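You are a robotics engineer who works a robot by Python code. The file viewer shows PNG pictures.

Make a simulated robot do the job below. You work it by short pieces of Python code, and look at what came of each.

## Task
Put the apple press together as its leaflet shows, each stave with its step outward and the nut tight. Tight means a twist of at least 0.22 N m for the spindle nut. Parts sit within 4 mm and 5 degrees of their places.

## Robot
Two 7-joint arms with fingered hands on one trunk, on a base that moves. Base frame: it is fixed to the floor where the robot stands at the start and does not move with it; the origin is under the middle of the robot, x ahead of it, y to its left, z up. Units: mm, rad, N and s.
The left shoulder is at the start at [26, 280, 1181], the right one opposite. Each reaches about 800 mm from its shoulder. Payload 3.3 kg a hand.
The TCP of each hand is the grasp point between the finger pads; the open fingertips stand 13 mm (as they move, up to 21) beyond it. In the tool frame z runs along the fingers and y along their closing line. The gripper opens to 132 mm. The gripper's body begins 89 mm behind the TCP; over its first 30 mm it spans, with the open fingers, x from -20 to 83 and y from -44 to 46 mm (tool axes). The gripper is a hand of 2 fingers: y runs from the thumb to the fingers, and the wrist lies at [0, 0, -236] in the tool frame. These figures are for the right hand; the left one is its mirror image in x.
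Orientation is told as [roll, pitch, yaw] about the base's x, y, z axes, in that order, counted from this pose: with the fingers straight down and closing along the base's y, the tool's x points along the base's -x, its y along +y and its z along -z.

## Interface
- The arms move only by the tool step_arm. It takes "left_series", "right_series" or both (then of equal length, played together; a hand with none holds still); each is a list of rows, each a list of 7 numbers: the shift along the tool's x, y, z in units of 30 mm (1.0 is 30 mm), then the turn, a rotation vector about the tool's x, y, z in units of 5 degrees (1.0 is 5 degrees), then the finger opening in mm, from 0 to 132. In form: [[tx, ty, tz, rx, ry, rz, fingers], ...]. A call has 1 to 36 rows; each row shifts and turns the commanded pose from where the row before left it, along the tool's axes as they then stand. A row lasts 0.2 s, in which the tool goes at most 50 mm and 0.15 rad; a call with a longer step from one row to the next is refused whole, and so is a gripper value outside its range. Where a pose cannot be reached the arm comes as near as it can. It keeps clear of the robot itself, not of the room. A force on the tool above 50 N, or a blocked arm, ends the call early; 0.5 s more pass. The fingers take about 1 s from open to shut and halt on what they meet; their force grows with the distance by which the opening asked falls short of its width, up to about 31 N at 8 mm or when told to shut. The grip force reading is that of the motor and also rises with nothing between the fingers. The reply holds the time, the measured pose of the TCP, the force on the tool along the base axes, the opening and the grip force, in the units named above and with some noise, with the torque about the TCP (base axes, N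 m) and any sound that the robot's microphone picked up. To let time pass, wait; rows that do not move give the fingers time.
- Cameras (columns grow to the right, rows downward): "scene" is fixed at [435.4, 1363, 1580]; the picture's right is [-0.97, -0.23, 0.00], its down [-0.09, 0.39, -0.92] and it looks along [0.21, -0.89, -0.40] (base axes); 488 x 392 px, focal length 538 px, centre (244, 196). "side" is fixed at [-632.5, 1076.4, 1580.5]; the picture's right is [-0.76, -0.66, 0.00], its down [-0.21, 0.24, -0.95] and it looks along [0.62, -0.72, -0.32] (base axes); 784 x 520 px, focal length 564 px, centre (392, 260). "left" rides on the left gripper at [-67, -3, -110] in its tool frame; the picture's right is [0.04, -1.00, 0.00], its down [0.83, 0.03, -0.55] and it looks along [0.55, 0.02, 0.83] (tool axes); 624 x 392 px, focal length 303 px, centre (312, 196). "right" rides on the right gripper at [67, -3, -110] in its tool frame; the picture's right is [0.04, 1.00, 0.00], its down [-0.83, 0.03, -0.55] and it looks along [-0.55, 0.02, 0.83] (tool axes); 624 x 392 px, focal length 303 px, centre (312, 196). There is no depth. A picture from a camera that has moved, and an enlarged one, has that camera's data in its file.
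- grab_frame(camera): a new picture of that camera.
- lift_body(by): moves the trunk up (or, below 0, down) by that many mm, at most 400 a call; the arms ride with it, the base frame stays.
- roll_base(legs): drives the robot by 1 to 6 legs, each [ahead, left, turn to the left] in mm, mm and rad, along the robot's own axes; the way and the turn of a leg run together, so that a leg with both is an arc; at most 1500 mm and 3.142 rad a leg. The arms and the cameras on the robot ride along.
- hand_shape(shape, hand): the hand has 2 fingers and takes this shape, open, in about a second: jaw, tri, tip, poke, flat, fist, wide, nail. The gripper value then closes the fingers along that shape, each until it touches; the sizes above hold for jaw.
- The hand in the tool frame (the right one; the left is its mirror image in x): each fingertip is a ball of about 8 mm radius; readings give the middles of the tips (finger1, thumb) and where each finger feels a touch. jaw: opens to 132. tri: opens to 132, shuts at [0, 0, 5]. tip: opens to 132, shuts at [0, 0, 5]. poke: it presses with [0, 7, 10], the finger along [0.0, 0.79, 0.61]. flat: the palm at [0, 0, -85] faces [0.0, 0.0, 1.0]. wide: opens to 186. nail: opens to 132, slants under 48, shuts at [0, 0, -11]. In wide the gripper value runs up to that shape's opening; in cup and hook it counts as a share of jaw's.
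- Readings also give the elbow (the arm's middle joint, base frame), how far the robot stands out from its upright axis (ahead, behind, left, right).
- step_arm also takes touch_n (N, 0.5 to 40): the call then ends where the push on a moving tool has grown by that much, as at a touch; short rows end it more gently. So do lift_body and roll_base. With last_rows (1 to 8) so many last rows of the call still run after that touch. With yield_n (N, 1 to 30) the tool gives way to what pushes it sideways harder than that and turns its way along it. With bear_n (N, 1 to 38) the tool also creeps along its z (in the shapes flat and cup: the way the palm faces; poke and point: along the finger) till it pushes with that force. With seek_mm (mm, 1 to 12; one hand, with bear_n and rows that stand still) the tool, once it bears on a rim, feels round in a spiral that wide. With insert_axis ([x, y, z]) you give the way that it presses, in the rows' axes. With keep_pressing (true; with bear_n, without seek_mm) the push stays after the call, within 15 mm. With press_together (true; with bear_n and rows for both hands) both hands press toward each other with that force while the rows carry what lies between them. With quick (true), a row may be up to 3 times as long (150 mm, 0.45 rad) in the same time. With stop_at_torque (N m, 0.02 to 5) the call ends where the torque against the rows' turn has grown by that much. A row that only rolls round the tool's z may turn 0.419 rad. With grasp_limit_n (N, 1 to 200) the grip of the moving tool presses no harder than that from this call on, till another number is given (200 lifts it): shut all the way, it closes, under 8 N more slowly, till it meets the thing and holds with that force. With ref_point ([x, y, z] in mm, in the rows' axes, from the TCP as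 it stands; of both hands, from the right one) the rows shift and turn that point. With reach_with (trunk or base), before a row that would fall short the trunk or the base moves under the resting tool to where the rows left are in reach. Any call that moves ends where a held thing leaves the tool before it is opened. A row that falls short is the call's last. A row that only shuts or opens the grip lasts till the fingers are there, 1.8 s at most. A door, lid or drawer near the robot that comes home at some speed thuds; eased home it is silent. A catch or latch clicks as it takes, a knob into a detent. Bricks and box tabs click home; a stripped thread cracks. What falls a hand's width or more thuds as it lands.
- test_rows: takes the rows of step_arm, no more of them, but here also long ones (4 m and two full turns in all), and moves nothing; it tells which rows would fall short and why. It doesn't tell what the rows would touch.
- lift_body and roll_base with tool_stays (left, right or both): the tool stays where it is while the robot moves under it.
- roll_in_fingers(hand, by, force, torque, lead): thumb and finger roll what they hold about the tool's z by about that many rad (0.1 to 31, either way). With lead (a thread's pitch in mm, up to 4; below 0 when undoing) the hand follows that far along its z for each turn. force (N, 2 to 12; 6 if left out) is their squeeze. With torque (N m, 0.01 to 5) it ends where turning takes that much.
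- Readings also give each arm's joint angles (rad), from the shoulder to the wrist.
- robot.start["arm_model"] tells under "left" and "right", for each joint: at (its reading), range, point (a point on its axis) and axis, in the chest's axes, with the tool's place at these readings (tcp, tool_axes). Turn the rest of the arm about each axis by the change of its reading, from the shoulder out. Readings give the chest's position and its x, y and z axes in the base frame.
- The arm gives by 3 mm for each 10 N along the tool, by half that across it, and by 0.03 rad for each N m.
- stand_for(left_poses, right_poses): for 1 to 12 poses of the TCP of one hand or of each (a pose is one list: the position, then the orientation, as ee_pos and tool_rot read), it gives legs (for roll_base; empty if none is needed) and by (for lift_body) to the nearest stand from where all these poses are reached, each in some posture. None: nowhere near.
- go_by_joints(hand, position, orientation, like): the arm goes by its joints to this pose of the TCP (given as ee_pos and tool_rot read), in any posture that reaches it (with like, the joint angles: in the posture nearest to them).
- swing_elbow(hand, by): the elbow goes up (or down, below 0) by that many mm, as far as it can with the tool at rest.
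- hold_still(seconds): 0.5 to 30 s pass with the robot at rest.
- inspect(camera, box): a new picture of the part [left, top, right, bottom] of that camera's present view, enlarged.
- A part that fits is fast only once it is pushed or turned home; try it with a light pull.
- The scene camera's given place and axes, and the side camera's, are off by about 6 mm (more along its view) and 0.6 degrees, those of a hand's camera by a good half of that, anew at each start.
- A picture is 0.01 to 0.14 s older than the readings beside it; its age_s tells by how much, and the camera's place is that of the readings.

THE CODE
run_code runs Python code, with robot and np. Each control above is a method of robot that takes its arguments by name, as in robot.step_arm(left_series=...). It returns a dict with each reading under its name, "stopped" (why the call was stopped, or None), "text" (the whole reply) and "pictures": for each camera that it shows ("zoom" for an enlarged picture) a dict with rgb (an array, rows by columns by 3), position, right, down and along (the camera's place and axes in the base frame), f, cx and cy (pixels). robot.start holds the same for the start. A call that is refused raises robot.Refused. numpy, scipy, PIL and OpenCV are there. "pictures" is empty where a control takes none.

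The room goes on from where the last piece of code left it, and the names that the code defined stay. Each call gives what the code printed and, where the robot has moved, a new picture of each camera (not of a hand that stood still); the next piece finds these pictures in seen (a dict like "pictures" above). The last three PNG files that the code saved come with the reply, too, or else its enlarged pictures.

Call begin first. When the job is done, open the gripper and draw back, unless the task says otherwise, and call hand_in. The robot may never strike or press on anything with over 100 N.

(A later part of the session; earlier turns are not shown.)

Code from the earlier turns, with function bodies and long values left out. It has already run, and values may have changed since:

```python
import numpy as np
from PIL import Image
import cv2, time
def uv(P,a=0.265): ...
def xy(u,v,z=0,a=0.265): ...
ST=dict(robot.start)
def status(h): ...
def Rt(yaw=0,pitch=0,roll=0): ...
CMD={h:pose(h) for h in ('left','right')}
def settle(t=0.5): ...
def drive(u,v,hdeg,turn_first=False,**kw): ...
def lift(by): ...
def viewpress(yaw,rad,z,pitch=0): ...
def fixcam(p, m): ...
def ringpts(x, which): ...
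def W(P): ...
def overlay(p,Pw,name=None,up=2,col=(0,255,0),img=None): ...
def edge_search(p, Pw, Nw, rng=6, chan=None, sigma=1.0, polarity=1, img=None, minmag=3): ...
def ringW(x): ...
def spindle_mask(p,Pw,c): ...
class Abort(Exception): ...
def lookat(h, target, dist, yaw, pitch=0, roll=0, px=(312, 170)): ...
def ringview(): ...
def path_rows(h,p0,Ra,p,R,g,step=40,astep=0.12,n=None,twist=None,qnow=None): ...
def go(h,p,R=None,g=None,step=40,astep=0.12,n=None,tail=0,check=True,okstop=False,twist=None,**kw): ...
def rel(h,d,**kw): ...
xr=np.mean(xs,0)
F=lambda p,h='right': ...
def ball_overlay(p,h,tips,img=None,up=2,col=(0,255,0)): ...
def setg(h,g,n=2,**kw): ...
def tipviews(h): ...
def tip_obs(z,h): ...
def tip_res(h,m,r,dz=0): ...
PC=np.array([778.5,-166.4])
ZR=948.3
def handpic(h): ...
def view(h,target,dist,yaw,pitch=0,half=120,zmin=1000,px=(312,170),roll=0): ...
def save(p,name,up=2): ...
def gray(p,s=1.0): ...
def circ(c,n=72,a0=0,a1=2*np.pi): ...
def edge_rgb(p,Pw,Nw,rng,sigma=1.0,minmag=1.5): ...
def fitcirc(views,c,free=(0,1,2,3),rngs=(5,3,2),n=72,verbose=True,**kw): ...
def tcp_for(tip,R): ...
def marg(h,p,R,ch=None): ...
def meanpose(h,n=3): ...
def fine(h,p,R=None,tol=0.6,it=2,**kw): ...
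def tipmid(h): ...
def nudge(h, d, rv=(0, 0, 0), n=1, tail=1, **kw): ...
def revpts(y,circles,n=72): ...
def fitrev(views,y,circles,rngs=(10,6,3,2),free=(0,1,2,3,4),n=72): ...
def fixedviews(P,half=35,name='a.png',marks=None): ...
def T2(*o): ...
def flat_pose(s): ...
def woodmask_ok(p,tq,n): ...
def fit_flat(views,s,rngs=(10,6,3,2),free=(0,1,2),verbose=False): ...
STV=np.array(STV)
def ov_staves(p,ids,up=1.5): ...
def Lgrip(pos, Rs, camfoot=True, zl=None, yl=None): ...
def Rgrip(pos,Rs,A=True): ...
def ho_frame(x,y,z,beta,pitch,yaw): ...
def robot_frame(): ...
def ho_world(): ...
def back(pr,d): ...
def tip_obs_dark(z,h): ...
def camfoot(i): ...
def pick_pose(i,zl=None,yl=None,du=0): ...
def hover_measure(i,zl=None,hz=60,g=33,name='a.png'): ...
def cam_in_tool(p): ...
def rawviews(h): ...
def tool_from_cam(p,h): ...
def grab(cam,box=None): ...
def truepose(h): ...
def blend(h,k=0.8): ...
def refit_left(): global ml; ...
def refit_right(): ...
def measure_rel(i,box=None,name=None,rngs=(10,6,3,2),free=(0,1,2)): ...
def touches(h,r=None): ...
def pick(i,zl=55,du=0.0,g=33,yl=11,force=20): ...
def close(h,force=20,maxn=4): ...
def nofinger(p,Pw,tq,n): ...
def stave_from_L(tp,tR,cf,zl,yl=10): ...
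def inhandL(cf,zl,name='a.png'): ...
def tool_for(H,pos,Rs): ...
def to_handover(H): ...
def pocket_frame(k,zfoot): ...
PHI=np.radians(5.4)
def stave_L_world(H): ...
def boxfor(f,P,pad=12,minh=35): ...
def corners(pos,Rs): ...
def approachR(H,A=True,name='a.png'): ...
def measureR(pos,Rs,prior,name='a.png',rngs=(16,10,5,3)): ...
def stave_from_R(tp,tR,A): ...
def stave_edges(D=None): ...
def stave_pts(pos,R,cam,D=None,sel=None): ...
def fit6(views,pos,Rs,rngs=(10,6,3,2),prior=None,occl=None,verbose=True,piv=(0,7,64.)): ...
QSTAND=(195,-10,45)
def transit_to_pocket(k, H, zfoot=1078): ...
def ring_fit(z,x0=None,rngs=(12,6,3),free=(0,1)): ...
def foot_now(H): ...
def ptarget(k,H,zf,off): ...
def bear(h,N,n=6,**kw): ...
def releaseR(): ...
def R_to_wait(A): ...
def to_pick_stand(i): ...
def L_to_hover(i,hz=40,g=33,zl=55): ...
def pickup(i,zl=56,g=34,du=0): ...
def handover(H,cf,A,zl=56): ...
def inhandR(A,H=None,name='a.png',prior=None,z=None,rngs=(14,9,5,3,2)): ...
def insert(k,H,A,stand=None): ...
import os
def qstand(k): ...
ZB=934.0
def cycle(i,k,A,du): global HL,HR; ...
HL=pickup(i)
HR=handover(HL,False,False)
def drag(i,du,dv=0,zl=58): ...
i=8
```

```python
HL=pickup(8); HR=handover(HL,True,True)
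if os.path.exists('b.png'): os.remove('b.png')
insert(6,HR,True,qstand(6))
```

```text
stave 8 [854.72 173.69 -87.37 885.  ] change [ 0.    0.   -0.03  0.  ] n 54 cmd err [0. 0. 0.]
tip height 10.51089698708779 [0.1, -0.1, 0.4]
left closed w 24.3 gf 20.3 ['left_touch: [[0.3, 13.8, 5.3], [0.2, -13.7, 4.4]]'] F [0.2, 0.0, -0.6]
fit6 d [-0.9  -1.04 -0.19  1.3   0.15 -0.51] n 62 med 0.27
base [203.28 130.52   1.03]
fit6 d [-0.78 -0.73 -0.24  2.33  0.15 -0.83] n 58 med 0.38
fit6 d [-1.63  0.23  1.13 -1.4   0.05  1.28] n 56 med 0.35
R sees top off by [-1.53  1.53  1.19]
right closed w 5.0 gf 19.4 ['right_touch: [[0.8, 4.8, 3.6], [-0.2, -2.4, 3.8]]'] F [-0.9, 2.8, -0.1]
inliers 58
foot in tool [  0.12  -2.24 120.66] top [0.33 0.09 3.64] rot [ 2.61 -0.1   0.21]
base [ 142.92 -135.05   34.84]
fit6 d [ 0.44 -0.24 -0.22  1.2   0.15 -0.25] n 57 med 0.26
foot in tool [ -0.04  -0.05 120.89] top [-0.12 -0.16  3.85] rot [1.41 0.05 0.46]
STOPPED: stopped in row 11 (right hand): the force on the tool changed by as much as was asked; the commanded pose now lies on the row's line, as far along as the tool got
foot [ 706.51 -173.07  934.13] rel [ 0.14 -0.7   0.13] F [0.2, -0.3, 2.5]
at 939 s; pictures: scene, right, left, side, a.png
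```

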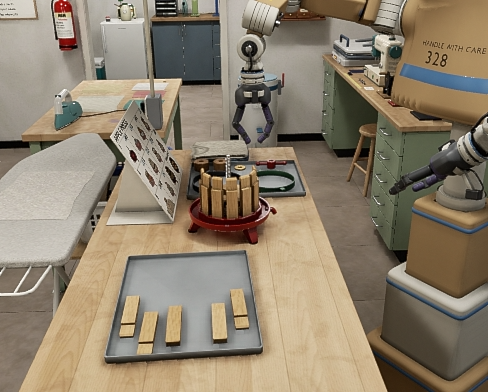

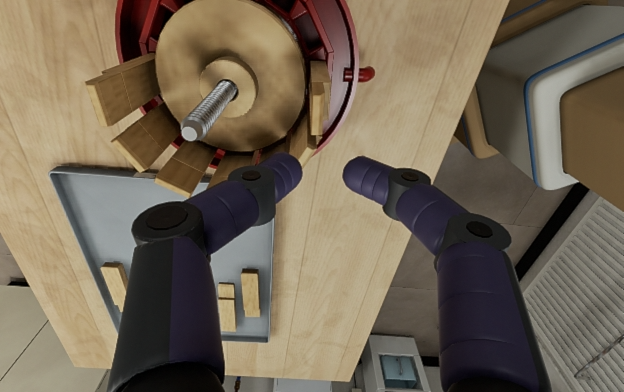

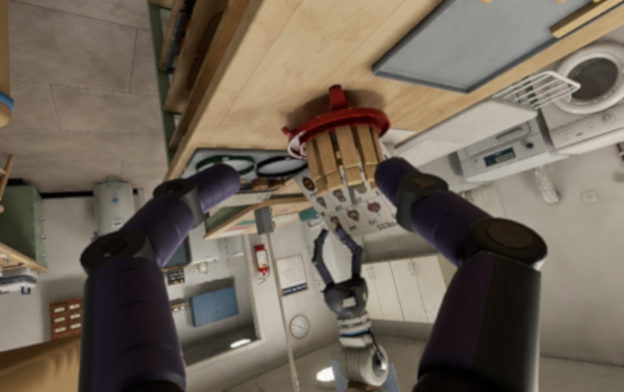

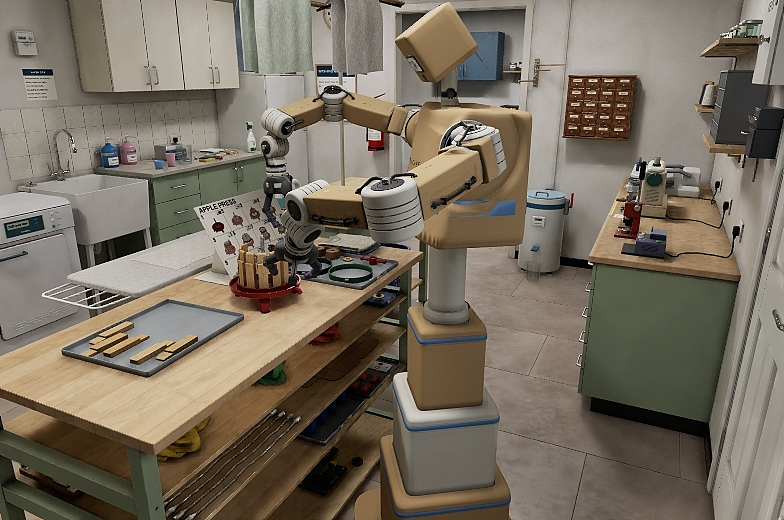

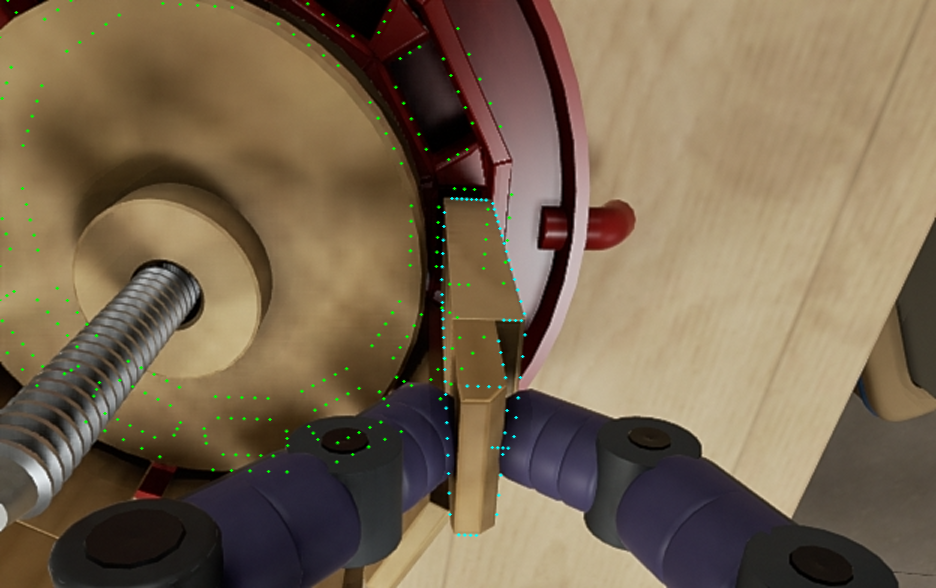

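```python
def insert(k,H,A,stand=None):
    if stand is not False: drive(*(stand or QSTAND))
    transit_to_pocket(k,H,1080); settle(); blend('right')
    H2=inhandR(A,H,None,rngs=(9,5,3,2))
    if np.linalg.norm(H2[0]-H[0])<4.5: H=H2
    er=np.array([np.cos(PHI+k*np.pi/6),np.sin(PHI+k*np.pi/6)]); off=np.zeros(2)
    go('right',*ptarget(k,H,1070,er*1.5),step=10,tail=1); settle(); blend('right',0.5)
    r=go('right',*ptarget(k,H,ZR+12,er*1.5),step=5,touch_n=4)
    if r['stopped']: raise Abort('touch on the way down at %s'%foot_now(H))
    settle(0.7); blend('right',0.7)
    if k!=11:
        z=F(grab('right',[190,0,450,235])); H2=inhandR(A,H,None,z=z,rngs=(6,3,2))
        if np.linalg.norm(H2[0]-H[0])<3.5: H=H2
    go('right',*ptarget(k,H,ZR+5,off),step=3,tail=1); settle(); e=blend('right',0.5)
    z=F(grab('right',[190,0,450,235])); tp,tR=z['tool']
    im=overlay(z,W(ringpts(xr,0)[0]),up=1); overlay(z,stave_pts(tp+tR@H[0],tR@H[1],z)[0],'a.png',img=im,col=(0,255,255),up=1)
    go('right',*ptarget(k,H,ZR+3,off),step=3,tail=1)
    r=go('right',*ptarget(k,H,ZB-4,off),step=2,touch_n=6); settle(); f=foot_now(H)
    pos,Rs=pocket_frame(k,ZB); print('foot',f,'rel',Rs.T@(W(f)-pos)-[0,7,0],'F',ST['right_contact_force'])
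    if f[2]>ZB+3: raise Abort('not seated')
    releaseR(); return H
cycle(7,7,True,15)
cycle(9,8,True,-10)
```

```text
base [196.99 402.87 -87.09]
stave 7 [806.59 271.46 -87.63 885.  ] change [-0.07 -1.27  0.02  0.  ] n 55 cmd err [ 1.8  -2.86  0.12]
STOPPED: stopped in row 7 (left hand): the force on the tool changed by as much as was asked; the commanded pose now lies on the row's line, as far along as the tool got
drag F [0.3, 1.5, 2.8]
stave 7 [818.49 273.02 -87.44 885.  ] change [-3.09  0.94  0.19  0.  ] n 55 cmd err [ 1.    2.53 -0.44]
stave 7 [818.47 273.03 -87.41 885.  ] change [-0.01  0.01  0.03  0.  ] n 55 cmd err [0. 0. 0.]
tip height 8.085775968684857 [-0.1, 0.5, 0.3]
left closed w 24.8 gf 20.5 ['left_touch: [[0.3, 14.2, 5.5], [0.1, -13.7, 3.4]]'] F [0.5, 0.3, -0.5]
fit6 d [-1.    1.21 -1.39  0.88  0.16  0.69] n 52 med 0.44
base [199.81 125.76   0.34]
fit6 d [-0.51  1.64 -1.41  1.16  0.4   0.58] n 59 med 0.41
fit6 d [-0.55  0.09  2.43 -0.72 -0.17 -0.21] n 54 med 0.4
R sees top off by [-0.71  0.75  2.47]
right closed w 4.0 gf 20.3 ['right_touch: [[-0.6, 4.7, 4.4], [-0.2, -3.5, 3.7]]'] F [-0.3, 0.7, -0.8]
inliers 59
foot in tool [  1.68  -2.19 120.47] top [1.87 0.62 3.47] rot [ 2.84 -0.09  0.35]
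base [ 160.97 -166.26   34.89]
fit6 d [ 0.17 -0.03 -0.14  0.15 -0.04 -0.04] n 58 med 0.26
foot in tool [  1.42  -1.91 120.61] top [1.71 0.59 3.6 ] rot [ 2.69 -0.14  0.39]
fit6 d [ 0.03 -0.05  0.12  0.06 -0.01 -0.1 ] n 58 med 0.26
foot in tool [  1.37  -1.82 120.49] top [1.68 0.54 3.48] rot [ 2.63 -0.15  0.49]
STOPPED: stopped in row 11 (right hand): the force on the tool changed by as much as was asked; the commanded pose now lies on the row's line, as far along as the tool got
foot [ 719.95 -209.8   933.86] rel [-1.46 -0.14 -0.14] F [0.7, 0.4, 2.2]
DONE 7 7
base [198.78 413.68 -88.69]
stave 9 [899.48 275.44 -87.47 885.  ] change [ 1.49 -1.24  0.17  0.  ] n 50 cmd err [ 0.53  0.52 -1.47]
STOPPED: stopped in row 8 (left hand): the force on the tool changed by as much as was asked; the commanded pose now lies on the row's line, as far along as the tool got
drag F [0.9, -0.5, 2.0]
stave 9 [887.98 275.17 -87.6  885.  ] change [-1.51  0.17 -0.14  0.  ] n 52 cmd err [ 0.56 -0.18 -3.08]
stave 9 [887.89 275.17 -87.5  885.  ] change [-0.09  0.01  0.1   0.  ] n 52 cmd err [0. 0. 0.]
tip height 9.666569063958036 [0.8, 0.0, -0.7]
left closed w 25.9 gf 19.6 ['left_touch: [[0.3, 15.0, 4.4], [0.0, -12.3, 4.0]]'] F [0.7, -0.4, 0.5]
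fit6 d [-2.    1.02 -0.67  1.44  0.19  1.2 ] n 56 med 0.26
base [198.34 123.77  -0.29]
fit6 d [-1.23  1.13 -0.64  1.49  0.24 -0.05] n 53 med 0.33
fit6 d [-2.7  -0.65  1.31 -1.02 -0.33 -0.07] n 56 med 0.54
R sees top off by [-3.01  0.29  1.36]
right closed w 4.4 gf 19.7 ['right_touch: [[0.0, 4.9, 5.1], [0.4, -2.6, 3.8]]'] F [-0.5, 1.1, -0.3]
inliers 58
foot in tool [  0.45  -1.74 121.92] top [1.17 0.17 4.9 ] rot [ 2.4  -0.35  0.21]
base [ 186.8  -192.13   34.72]
fit6 d [ 0.14 -0.02 -0.18 -0.09 -0.01 -0.16] n 59 med 0.32
foot in tool [  0.28  -1.94 122.09] top [1.02 0.14 5.07] rot [ 2.49 -0.36  0.37]
fit6 d [ 0.11 -0.18 -0.1   0.06  0.05 -0.17] n 63 med 0.27
foot in tool [  0.27  -2.01 122.18] top [ 0.92 -0.04  5.16] rot [ 2.43 -0.31  0.54]
STOPPED: stopped in row 11 (right hand): the force on the tool changed by as much as was asked; the commanded pose now lies on the row's line, as far along as the tool got
foot [ 748.65 -231.77  933.7 ] rel [-0.07 -1.14 -0.3 ] F [-0.4, -0.4, 2.0]
DONE 9 8
at 1122 s; pictures: scene, right, left, side, a.png
```

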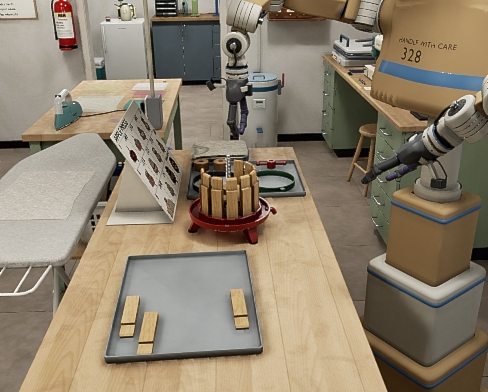

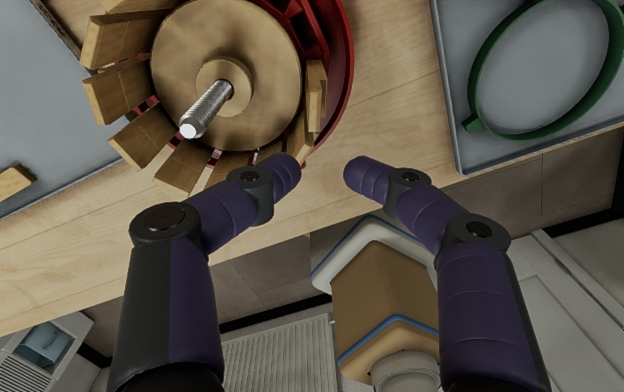

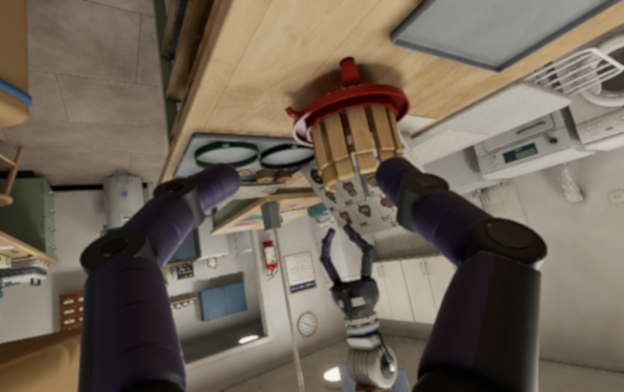

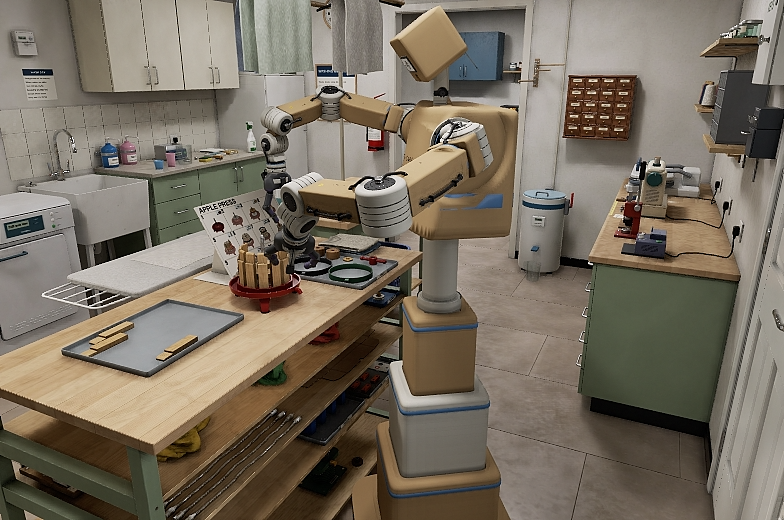

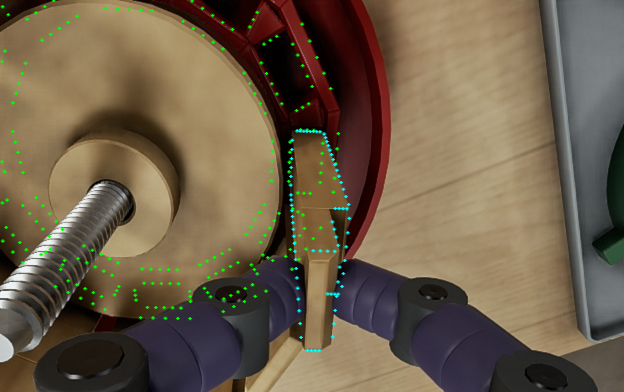

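```python
def cycle(i,k,A,du,dv=0):
    global HL,HR
    R_to_wait(A); to_pick_stand(i); L_to_hover(i)
    if du or dv: drag(i,du,dv)
    HL=pickup(i); HR=handover(HL,camfoot(i),A)
    if os.path.exists('b.png'): os.remove('b.png')
    insert(k,HR,A,qstand(k)); print('DONE',i,k)
cycle(6,9,True,20)
cycle(10,10,True,-18,-10)
```

```text
base [204.52 354.61 -87.26]
stave 6 [764.6  228.77  94.27 885.  ] change [0.76 0.15 0.2  0.  ] n 50 cmd err [ 1.01 -0.83  1.09]
STOPPED: stopped in row 8 (left hand): the force on the tool changed by as much as was asked; the commanded pose now lies on the row's line, as far along as the tool got
drag F [-0.7, 0.0, 2.6]
stave 6 [779.17 230.71  94.04 885.  ] change [-5.37  0.45 -0.24  0.  ] n 49 cmd err [ 2.4  -0.02 -0.81]
stave 6 [779.16 230.73  94.05 885.  ] change [-0.01  0.02  0.01  0.  ] n 49 cmd err [0. 0. 0.]
tip height 10.22058247270013 [0.5, -0.1, -0.8]
left closed w 24.8 gf 19.9 ['left_touch: [[-0.2, 13.1, 3.6], [-0.3, -13.9, 4.2]]'] F [-0.1, -0.2, 0.1]
fit6 d [ 0.84  0.61  0.47  0.61 -0.47 -1.19] n 48 med 0.25
base [201.47 128.83  -0.52]
fit6 d [ 1.13  1.29  0.32  0.82 -0.46 -0.08] n 47 med 0.28
fit6 d [-2.19 -2.87  2.35 -0.31  0.08 -0.37] n 49 med 0.53
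R sees top off by [-2.14 -2.58  2.37]
right closed w 5.0 gf 20.1 ['right_touch: [[0.8, 4.5, 4.4], [-0.3, -3.1, 4.5]]'] F [-0.4, 1.6, 0.4]
inliers 61
foot in tool [  2.36  -1.39 120.77] top [ 2.13 -0.2   3.74] rot [2.05 0.11 0.35]
base [ 191.98 -123.39   46.47]
fit6 d [ 0.08 -0.12 -0.45 -0.15 -0.02 -0.18] n 58 med 0.32
foot in tool [  2.24  -1.83 121.21] top [ 2.05 -0.34  4.18] rot [2.2  0.09 0.53]
fit6 d [ 0.37 -0.11  0.04  0.43  0.13 -0.25] n 60 med 0.22
foot in tool [  2.11  -1.07 121.18] top [ 1.69 -0.45  4.14] rot [1.77 0.21 0.78]
STOPPED: stopped in row 11 (right hand): the force on the tool changed by as much as was asked; the commanded pose now lies on the row's line, as far along as the tool got
foot [ 785.44 -238.72  933.54] rel [-0.11 -0.34 -0.46] F [0.0, -0.1, 1.9]
DONE 6 9
base [203.66 375.88 -89.78]
base [237.68 374.11 -88.18]
stave 10 [948.56 303.38  90.43 885.  ] change [0.91 0.07 0.21 0.  ] n 44 cmd err [ 1.36 -2.66  2.16]
STOPPED: stopped in row 8 (left hand): the force on the tool changed by as much as was asked; the commanded pose now lies on the row's line, as far along as the tool got
drag F [0.4, 1.2, 2.3]
stave 10 [929.87 295.47  90.32 885.  ] change [-0.77  2.22 -0.11  0.  ] n 53 cmd err [ 0.24 -0.08 -1.98]
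stave 10 [929.87 295.41  90.27 885.  ] change [ 0.   -0.06 -0.05  0.  ] n 54 cmd err [0. 0. 0.]
tip height 9.761848782135758 [-0.1, 0.0, -0.6]
left closed w 24.6 gf 19.8 ['left_touch: [[0.0, 14.7, 4.6], [0.5, -13.1, 3.6]]'] F [0.6, -0.3, 0.2]
fit6 d [ 1.01  0.98  0.81  0.17 -0.45 -1.57] n 49 med 0.26
base [197.13 369.78 -88.24]
base [199.16 131.74   0.57]
fit6 d [ 1.16  1.03  0.5   0.48 -0.46  0.32] n 47 med 0.32
fit6 d [-1.84 -1.05  2.5   0.12 -0.09 -0.4 ] n 50 med 0.61
R sees top off by [-1.95 -1.16  2.5 ]
right closed w 5.9 gf 20.5 ['right_touch: [[0.4, 4.0, 3.6], [-0.4, -3.7, 3.3]]'] F [0.5, 1.3, -0.8]
inliers 58
foot in tool [  1.18  -0.79 120.34] top [1.01 0.07 3.31] rot [1.89 0.09 0.82]
base [ 198.89 -115.11   47.1 ]
Traceback (most recent call last):
  File "code88", line 8, in cycle
    insert(k,HR,A,qstand(k)); print('DONE',i,k)
    ~~~~~~^^^^^^^^^^^^^^^^^^
  File "code87", line 4, in insert
    transit_to_pocket(k,H,1080); settle(); blend('right')
    ~~~~~~~~~~~~~~~~~^^^^^^^^^^
  File "code72", line 16, in transit_to_pocket
    go('right',pT if j==n else xy(*(PC+85*np.array([np.cos(a),np.sin(a)])),pT[2]),RT,step=30)
    ~~^^^^^^^^^^^^^^^^^^^^^^^^^^^^^^^^^^^^^^^^^^^^^^^^^^^^^^^^^^^^^^^^^^^^^^^^^^^^^^^^^^^^^^^
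  File "code21", line 28, in go
    if 'every row is in reach' not in t: raise Abort(t)
                                         ^^^^^^^^^^^^^^
Abort: right hand would fall short: row 2, 3 (row 2: joint 3, 5 at its end (1 is at the shoulder); short by 21.0 mm and 0.0 rad; another posture of the arm reaches the last pose; with reach_with the robot looks for a place from which the rows are in reach)
right fingertips at the last pose, as now bent (base frame): [[816.0, -47.0, 1195.0], [802.0, -36.0, 1195.0]]
at 1302 s; pictures: scene, right, left, side, a.png
```

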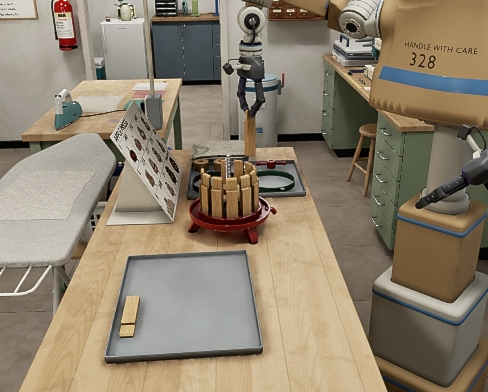

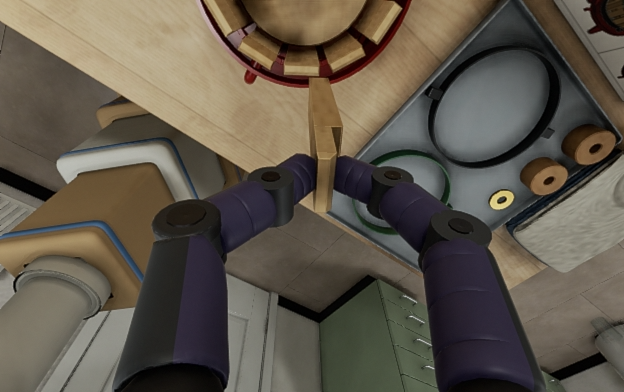

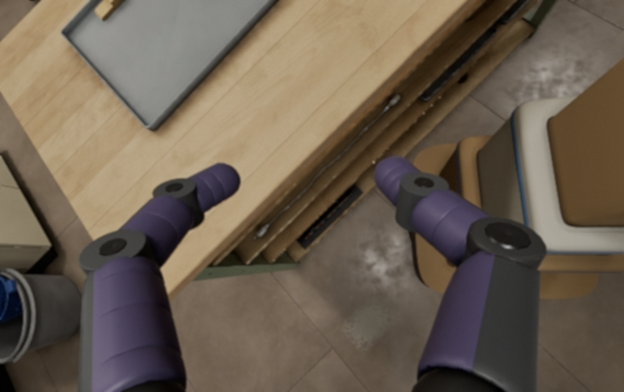

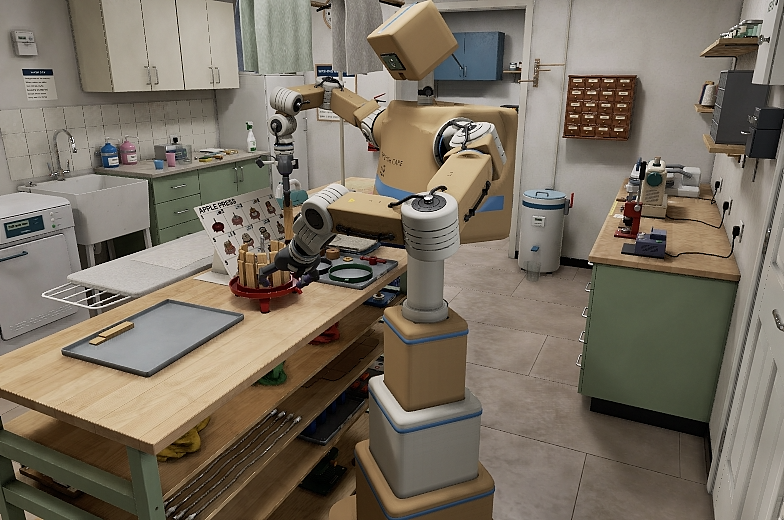

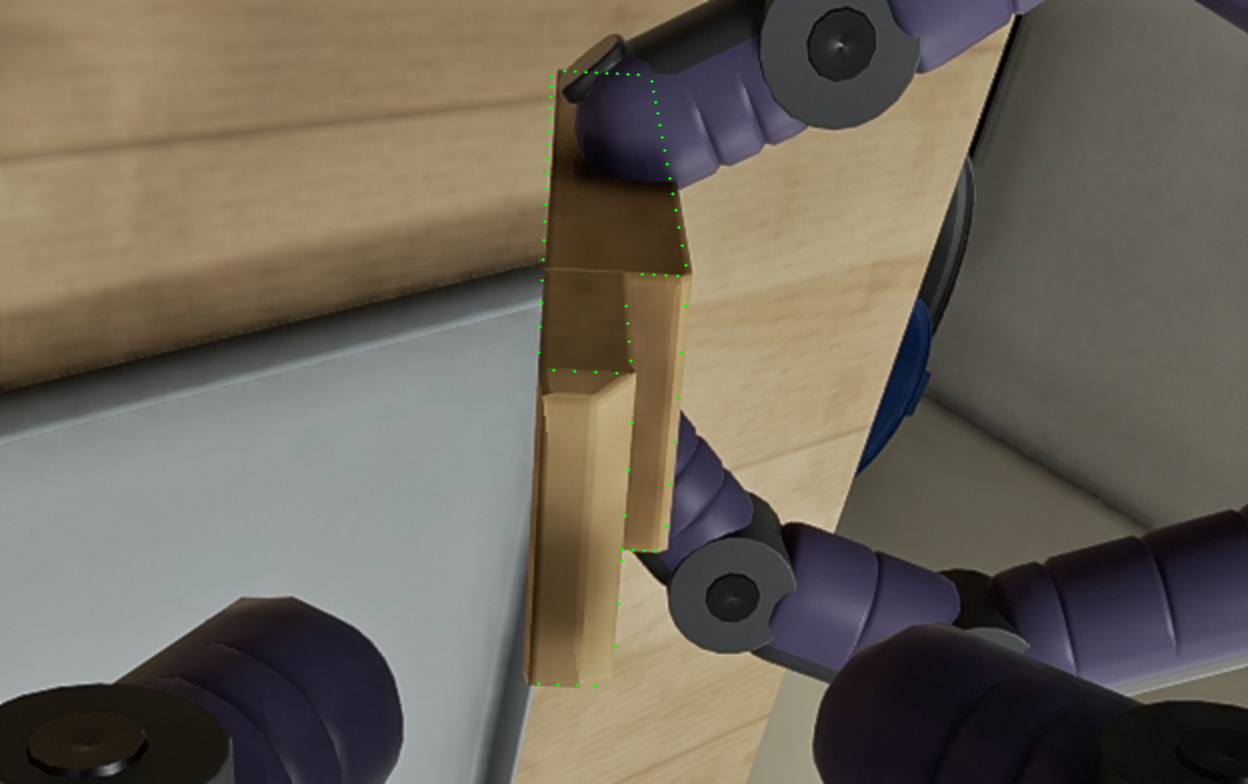

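```python
print(uv(CMD['right'][0]),np.array(ST['right_joint angles']))
def transit_to_pocket(k,H,zfoot=1078):
    pos,Rs=pocket_frame(k,zfoot); pT,RT=tool_for(H,pos,Rs)
    p0,Ra=CMD['right']; a0=np.arctan2(*(uv(p0)[:2]-PC)[::-1])%(2*np.pi); a1=PHI+k*np.pi/6
    if k>=10: a1-=2*np.pi
    da=a1-a0; near=np.linalg.norm(uv(p0)[:2]-PC)<100
    ain=a0 if near else a0+np.clip(da,-0.9,0.9)
    pol=lambda a:xy(*(PC+70*np.array([np.cos(a),np.sin(a)])),pT[2])
    if not near: go('right',pol(ain) if abs(da)>0.9 else pT,RT,step=30,astep=0.12)
    if near or abs(da)>0.9:
        n=int(np.ceil(abs(a1-ain)/0.8))
        for j in range(1,n+1): go('right',pT if j==n else pol(ain+(a1-ain)*j/n),RT,step=30)
insert(10,HR,True,False)
```

```text
[ 714.56 -222.41 1200.3 ] [ 2.58  1.22 -2.5   2.16 -1.48  0.26 -2.15]
fit6 d [ 0.16  0.03 -0.07 -0.14  0.1  -0.07] n 55 med 0.4
foot in tool [  1.22  -1.04 120.41] top [0.85 0.1  3.38] rot [2.03 0.19 0.89]
fit6 d [ 0.02 -0.03  0.07  0.05 -0.03 -0.12] n 60 med 0.24
foot in tool [  1.14  -0.96 120.34] top [0.83 0.07 3.31] rot [1.98 0.16 1.01]
STOPPED: stopped in row 11 (right hand): the force on the tool changed by as much as was asked; the commanded pose now lies on the row's line, as far along as the tool got
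foot [ 820.67 -224.86  934.62] rel [-0.51 -0.92  0.62] F [-0.7, -1.0, 0.3]
at 1327 s; pictures: scene, right, side, a.png
```

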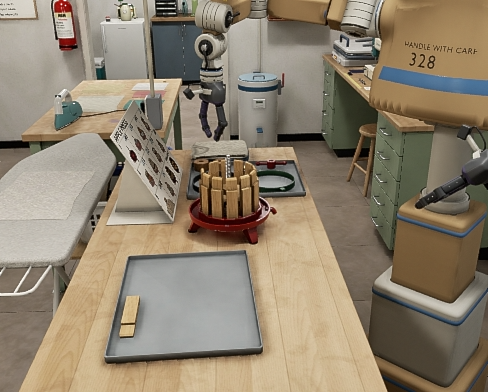

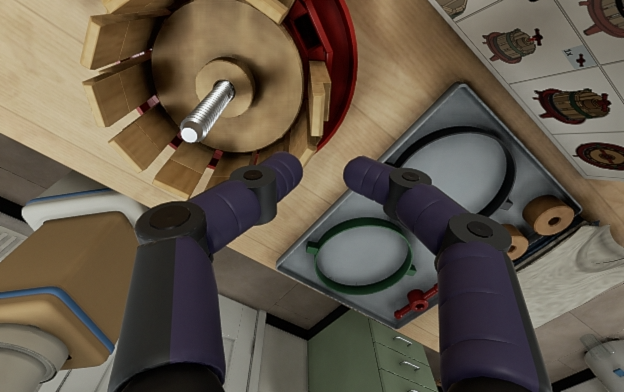

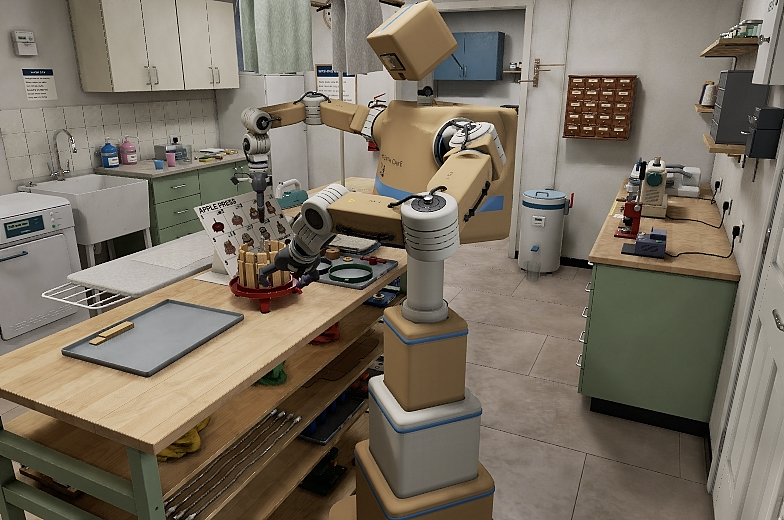

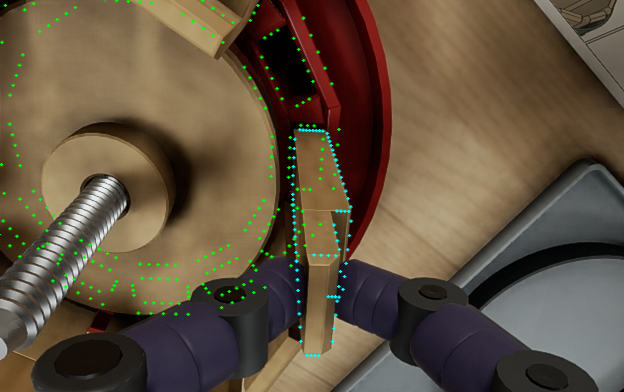

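```python
cycle(11,11,False,-20)
```

```text
base [200.2  314.65 -88.98]
base [234.51 306.69 -87.66]
stave 11 [993.11 244.65  92.3  885.  ] change [0.27 2.16 0.16 0.  ] n 43 cmd err [-0.04 -1.34 -1.13]
STOPPED: stopped in row 9 (left hand): the force on the tool changed by as much as was asked; the commanded pose now lies on the row's line, as far along as the tool got
drag F [0.8, 0.9, 2.2]
stave 11 [972.37 244.83  92.25 885.  ] change [-0.76  0.99 -0.06  0.  ] n 55 cmd err [-0.93  1.02 -0.67]
stave 11 [972.37 244.82  92.23 885.  ] change [-0.01 -0.01 -0.02  0.  ] n 56 cmd err [0. 0. 0.]
tip height 10.022022089722896 [0.0, -1.1, 0.4]
left closed w 23.3 gf 19.5 ['left_touch: [[0.4, 14.4, 5.0], [-0.1, -14.0, 3.7]]'] F [0.0, 0.8, 0.3]
fit6 d [ 0.65  0.72 -0.32  0.13 -0.04 -0.08] n 47 med 0.24
base [194.67 307.65 -87.55]
base [202.07 133.33   0.69]
fit6 d [ 0.89  1.13 -0.64  0.3  -0.29  0.11] n 45 med 0.25
fit6 d [-1.56 -0.19  1.8   0.35  0.13 -1.64] n 53 med 0.33
R sees top off by [-1.53 -0.51  1.78]
right closed w 5.0 gf 19.6 ['right_touch: [[0.2, 5.9, 3.9], [-0.2, -1.9, 3.5]]'] F [-0.2, 1.9, -0.5]
inliers 53
foot in tool [ -2.39  -3.31 119.05] top [-0.13  1.51  2.13] rot [ 0.89 -1.1  -0.18]
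base [196.47 -87.    45.61]
fit6 d [ 0.21  0.27  0.01 -0.95 -0.04 -0.17] n 55 med 0.29
foot in tool [ -2.1   -1.63 119.11] top [0.08 1.24 2.13] rot [-0.06 -1.07 -0.02]
STOPPED: stopped in row 11 (right hand): the force on the tool changed by as much as was asked; the commanded pose now lies on the row's line, as far along as the tool got
foot [ 845.77 -196.68  934.85] rel [-0.48  0.77  0.85] F [0.0, -1.7, 1.4]
DONE 11 11
at 1428 s; pictures: scene, right, left, side, a.png
```

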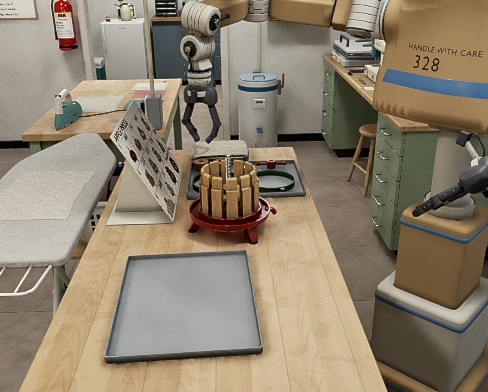

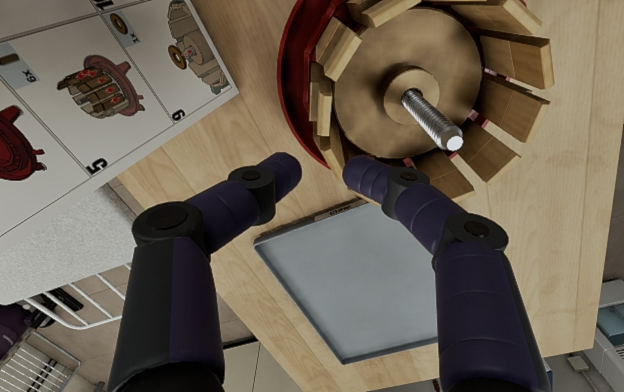

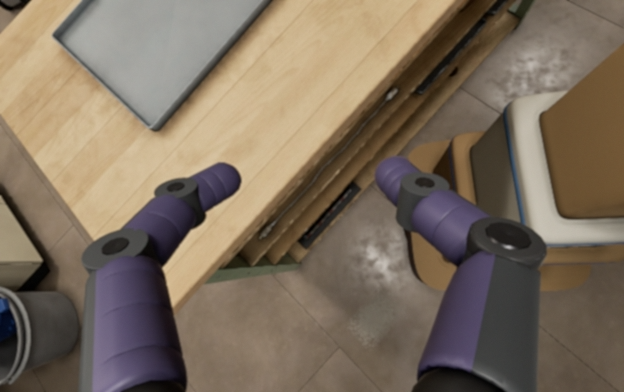

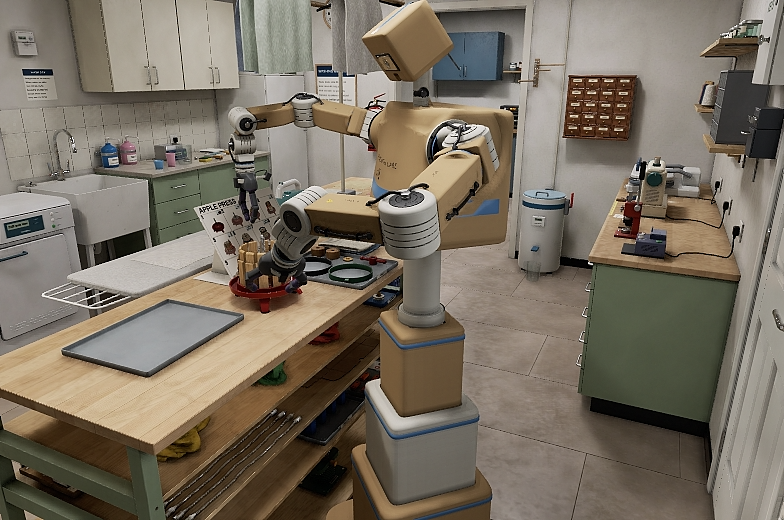

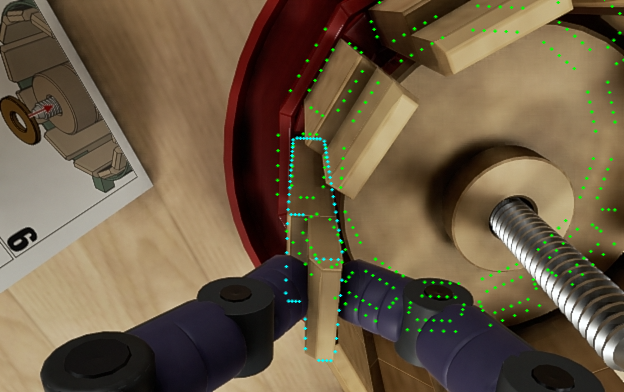

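```python
p,R=lookat('right',xy(*PC,1060),230,170,30); print(uv(p),R[:,2])
go('right',xy(820,-170,1190),CMD['right'][1],g=132)
go('right',p,R); settle(1)
f=F(grab('right')); z=F(grab('right',boxfor(f,np.vstack([corners(*pocket_frame(k,ZB)) for k in range(12)]),8)))
for k in range(12):
    pos,Rs=pocket_frame(k,ZB); pos2,Rs2,ob=fit6([z],pos,Rs,rngs=(6,4,2),prior=[0.3,0.3,0.5,2,2,1],piv=(0,7,0),verbose=False)
    print(k,'top off',Rs.T@((pos2+Rs2@[0,4,130])-(pos+Rs@[0,4,130])))
save(z,'a.png'); TOPV=z
```

```text
[ 770.27 -163.92 1161.14] [ 0.5   0.05 -0.87]
0 top off [-1.8  -0.04 -0.01]
1 top off [-1.15 -0.2  -0.04]
2 top off [ 0.28 -0.28 -0.06]
3 top off [ 0.58 -0.15 -0.05]
4 top off [0.93 1.53 0.07]
5 top off [ 1.28 -1.36 -0.09]
6 top off [ 1.08 -2.2  -0.1 ]
7 top off [ 0.65 -2.56 -0.05]
8 top off [-0.35 -2.74 -0.04]
9 top off [-0.9  -2.27 -0.12]
10 top off [-1.6  -1.7  -0.07]
11 top off [-1.82 -1.56 -0.13]
at 1435 s; pictures: scene, right, side, a.png
```

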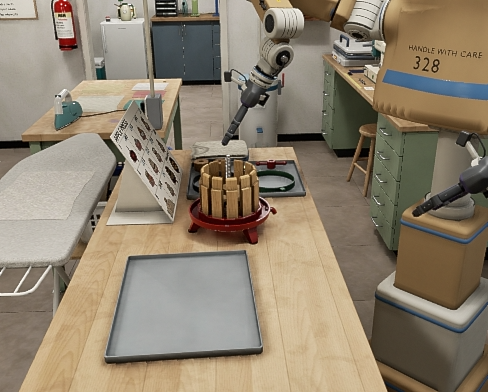

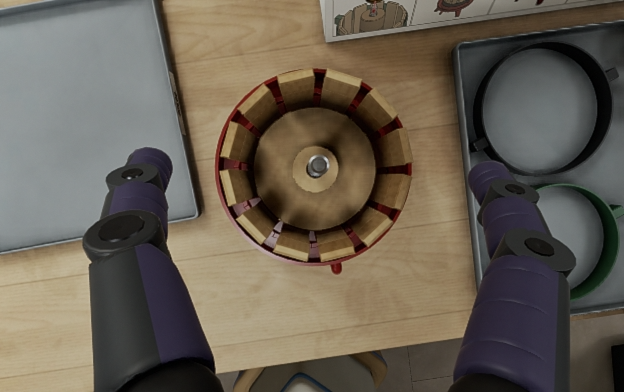

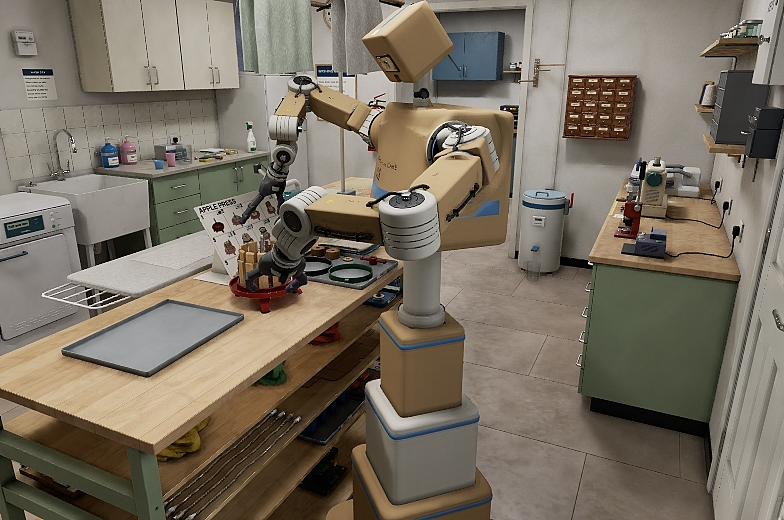

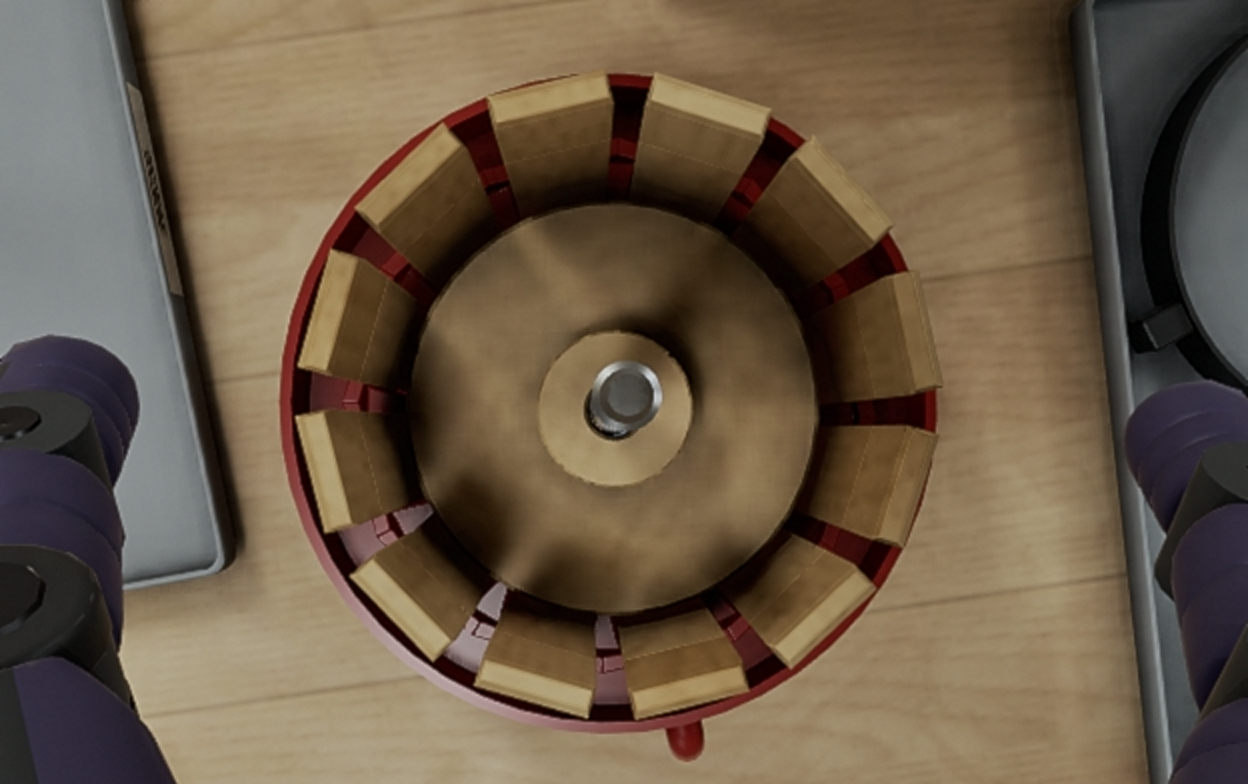

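```python
go('right',xy(790,-200,1190),Rt(np.radians(90)))
drive(195,-290,45)
HV=[]
for tgt,dist,yaw,pitch in ((xy(813,-473,895),270,0,-18),(xy(813,-473,895),290,110,15),(xy(635,-476,895),270,95,-15),(xy(635,-476,895),290,175,5)):
    p,R=lookat('right',tgt,dist,yaw,pitch); print(uv(p))
    try:
        if not HV: go('right',xy(740,-450,1100),Rt(np.radians(30),-0.2))
        HV.append(view('right',tgt,dist,yaw,pitch,half=135,zmin=960))
    except Abort as e: print(e)
Image.fromarray(np.vstack([np.hstack([cv2.resize(HV[j][1]['rgb'],None,fx=1.5,fy=1.5,interpolation=cv2.INTER_CUBIC) for j in js]) for js in ((0,1),(2,3))])).save('a.png')
```

```text
base [ 197.62 -293.92   44.98]
[ 714.48 -474.71  996.48]
[ 825.9  -502.43 1053.2 ]
[ 644.81 -568.57 1001.5 ]
[ 694.   -479.1  1045.23]
at 1456 s; pictures: scene, right, left, side, a.png
```

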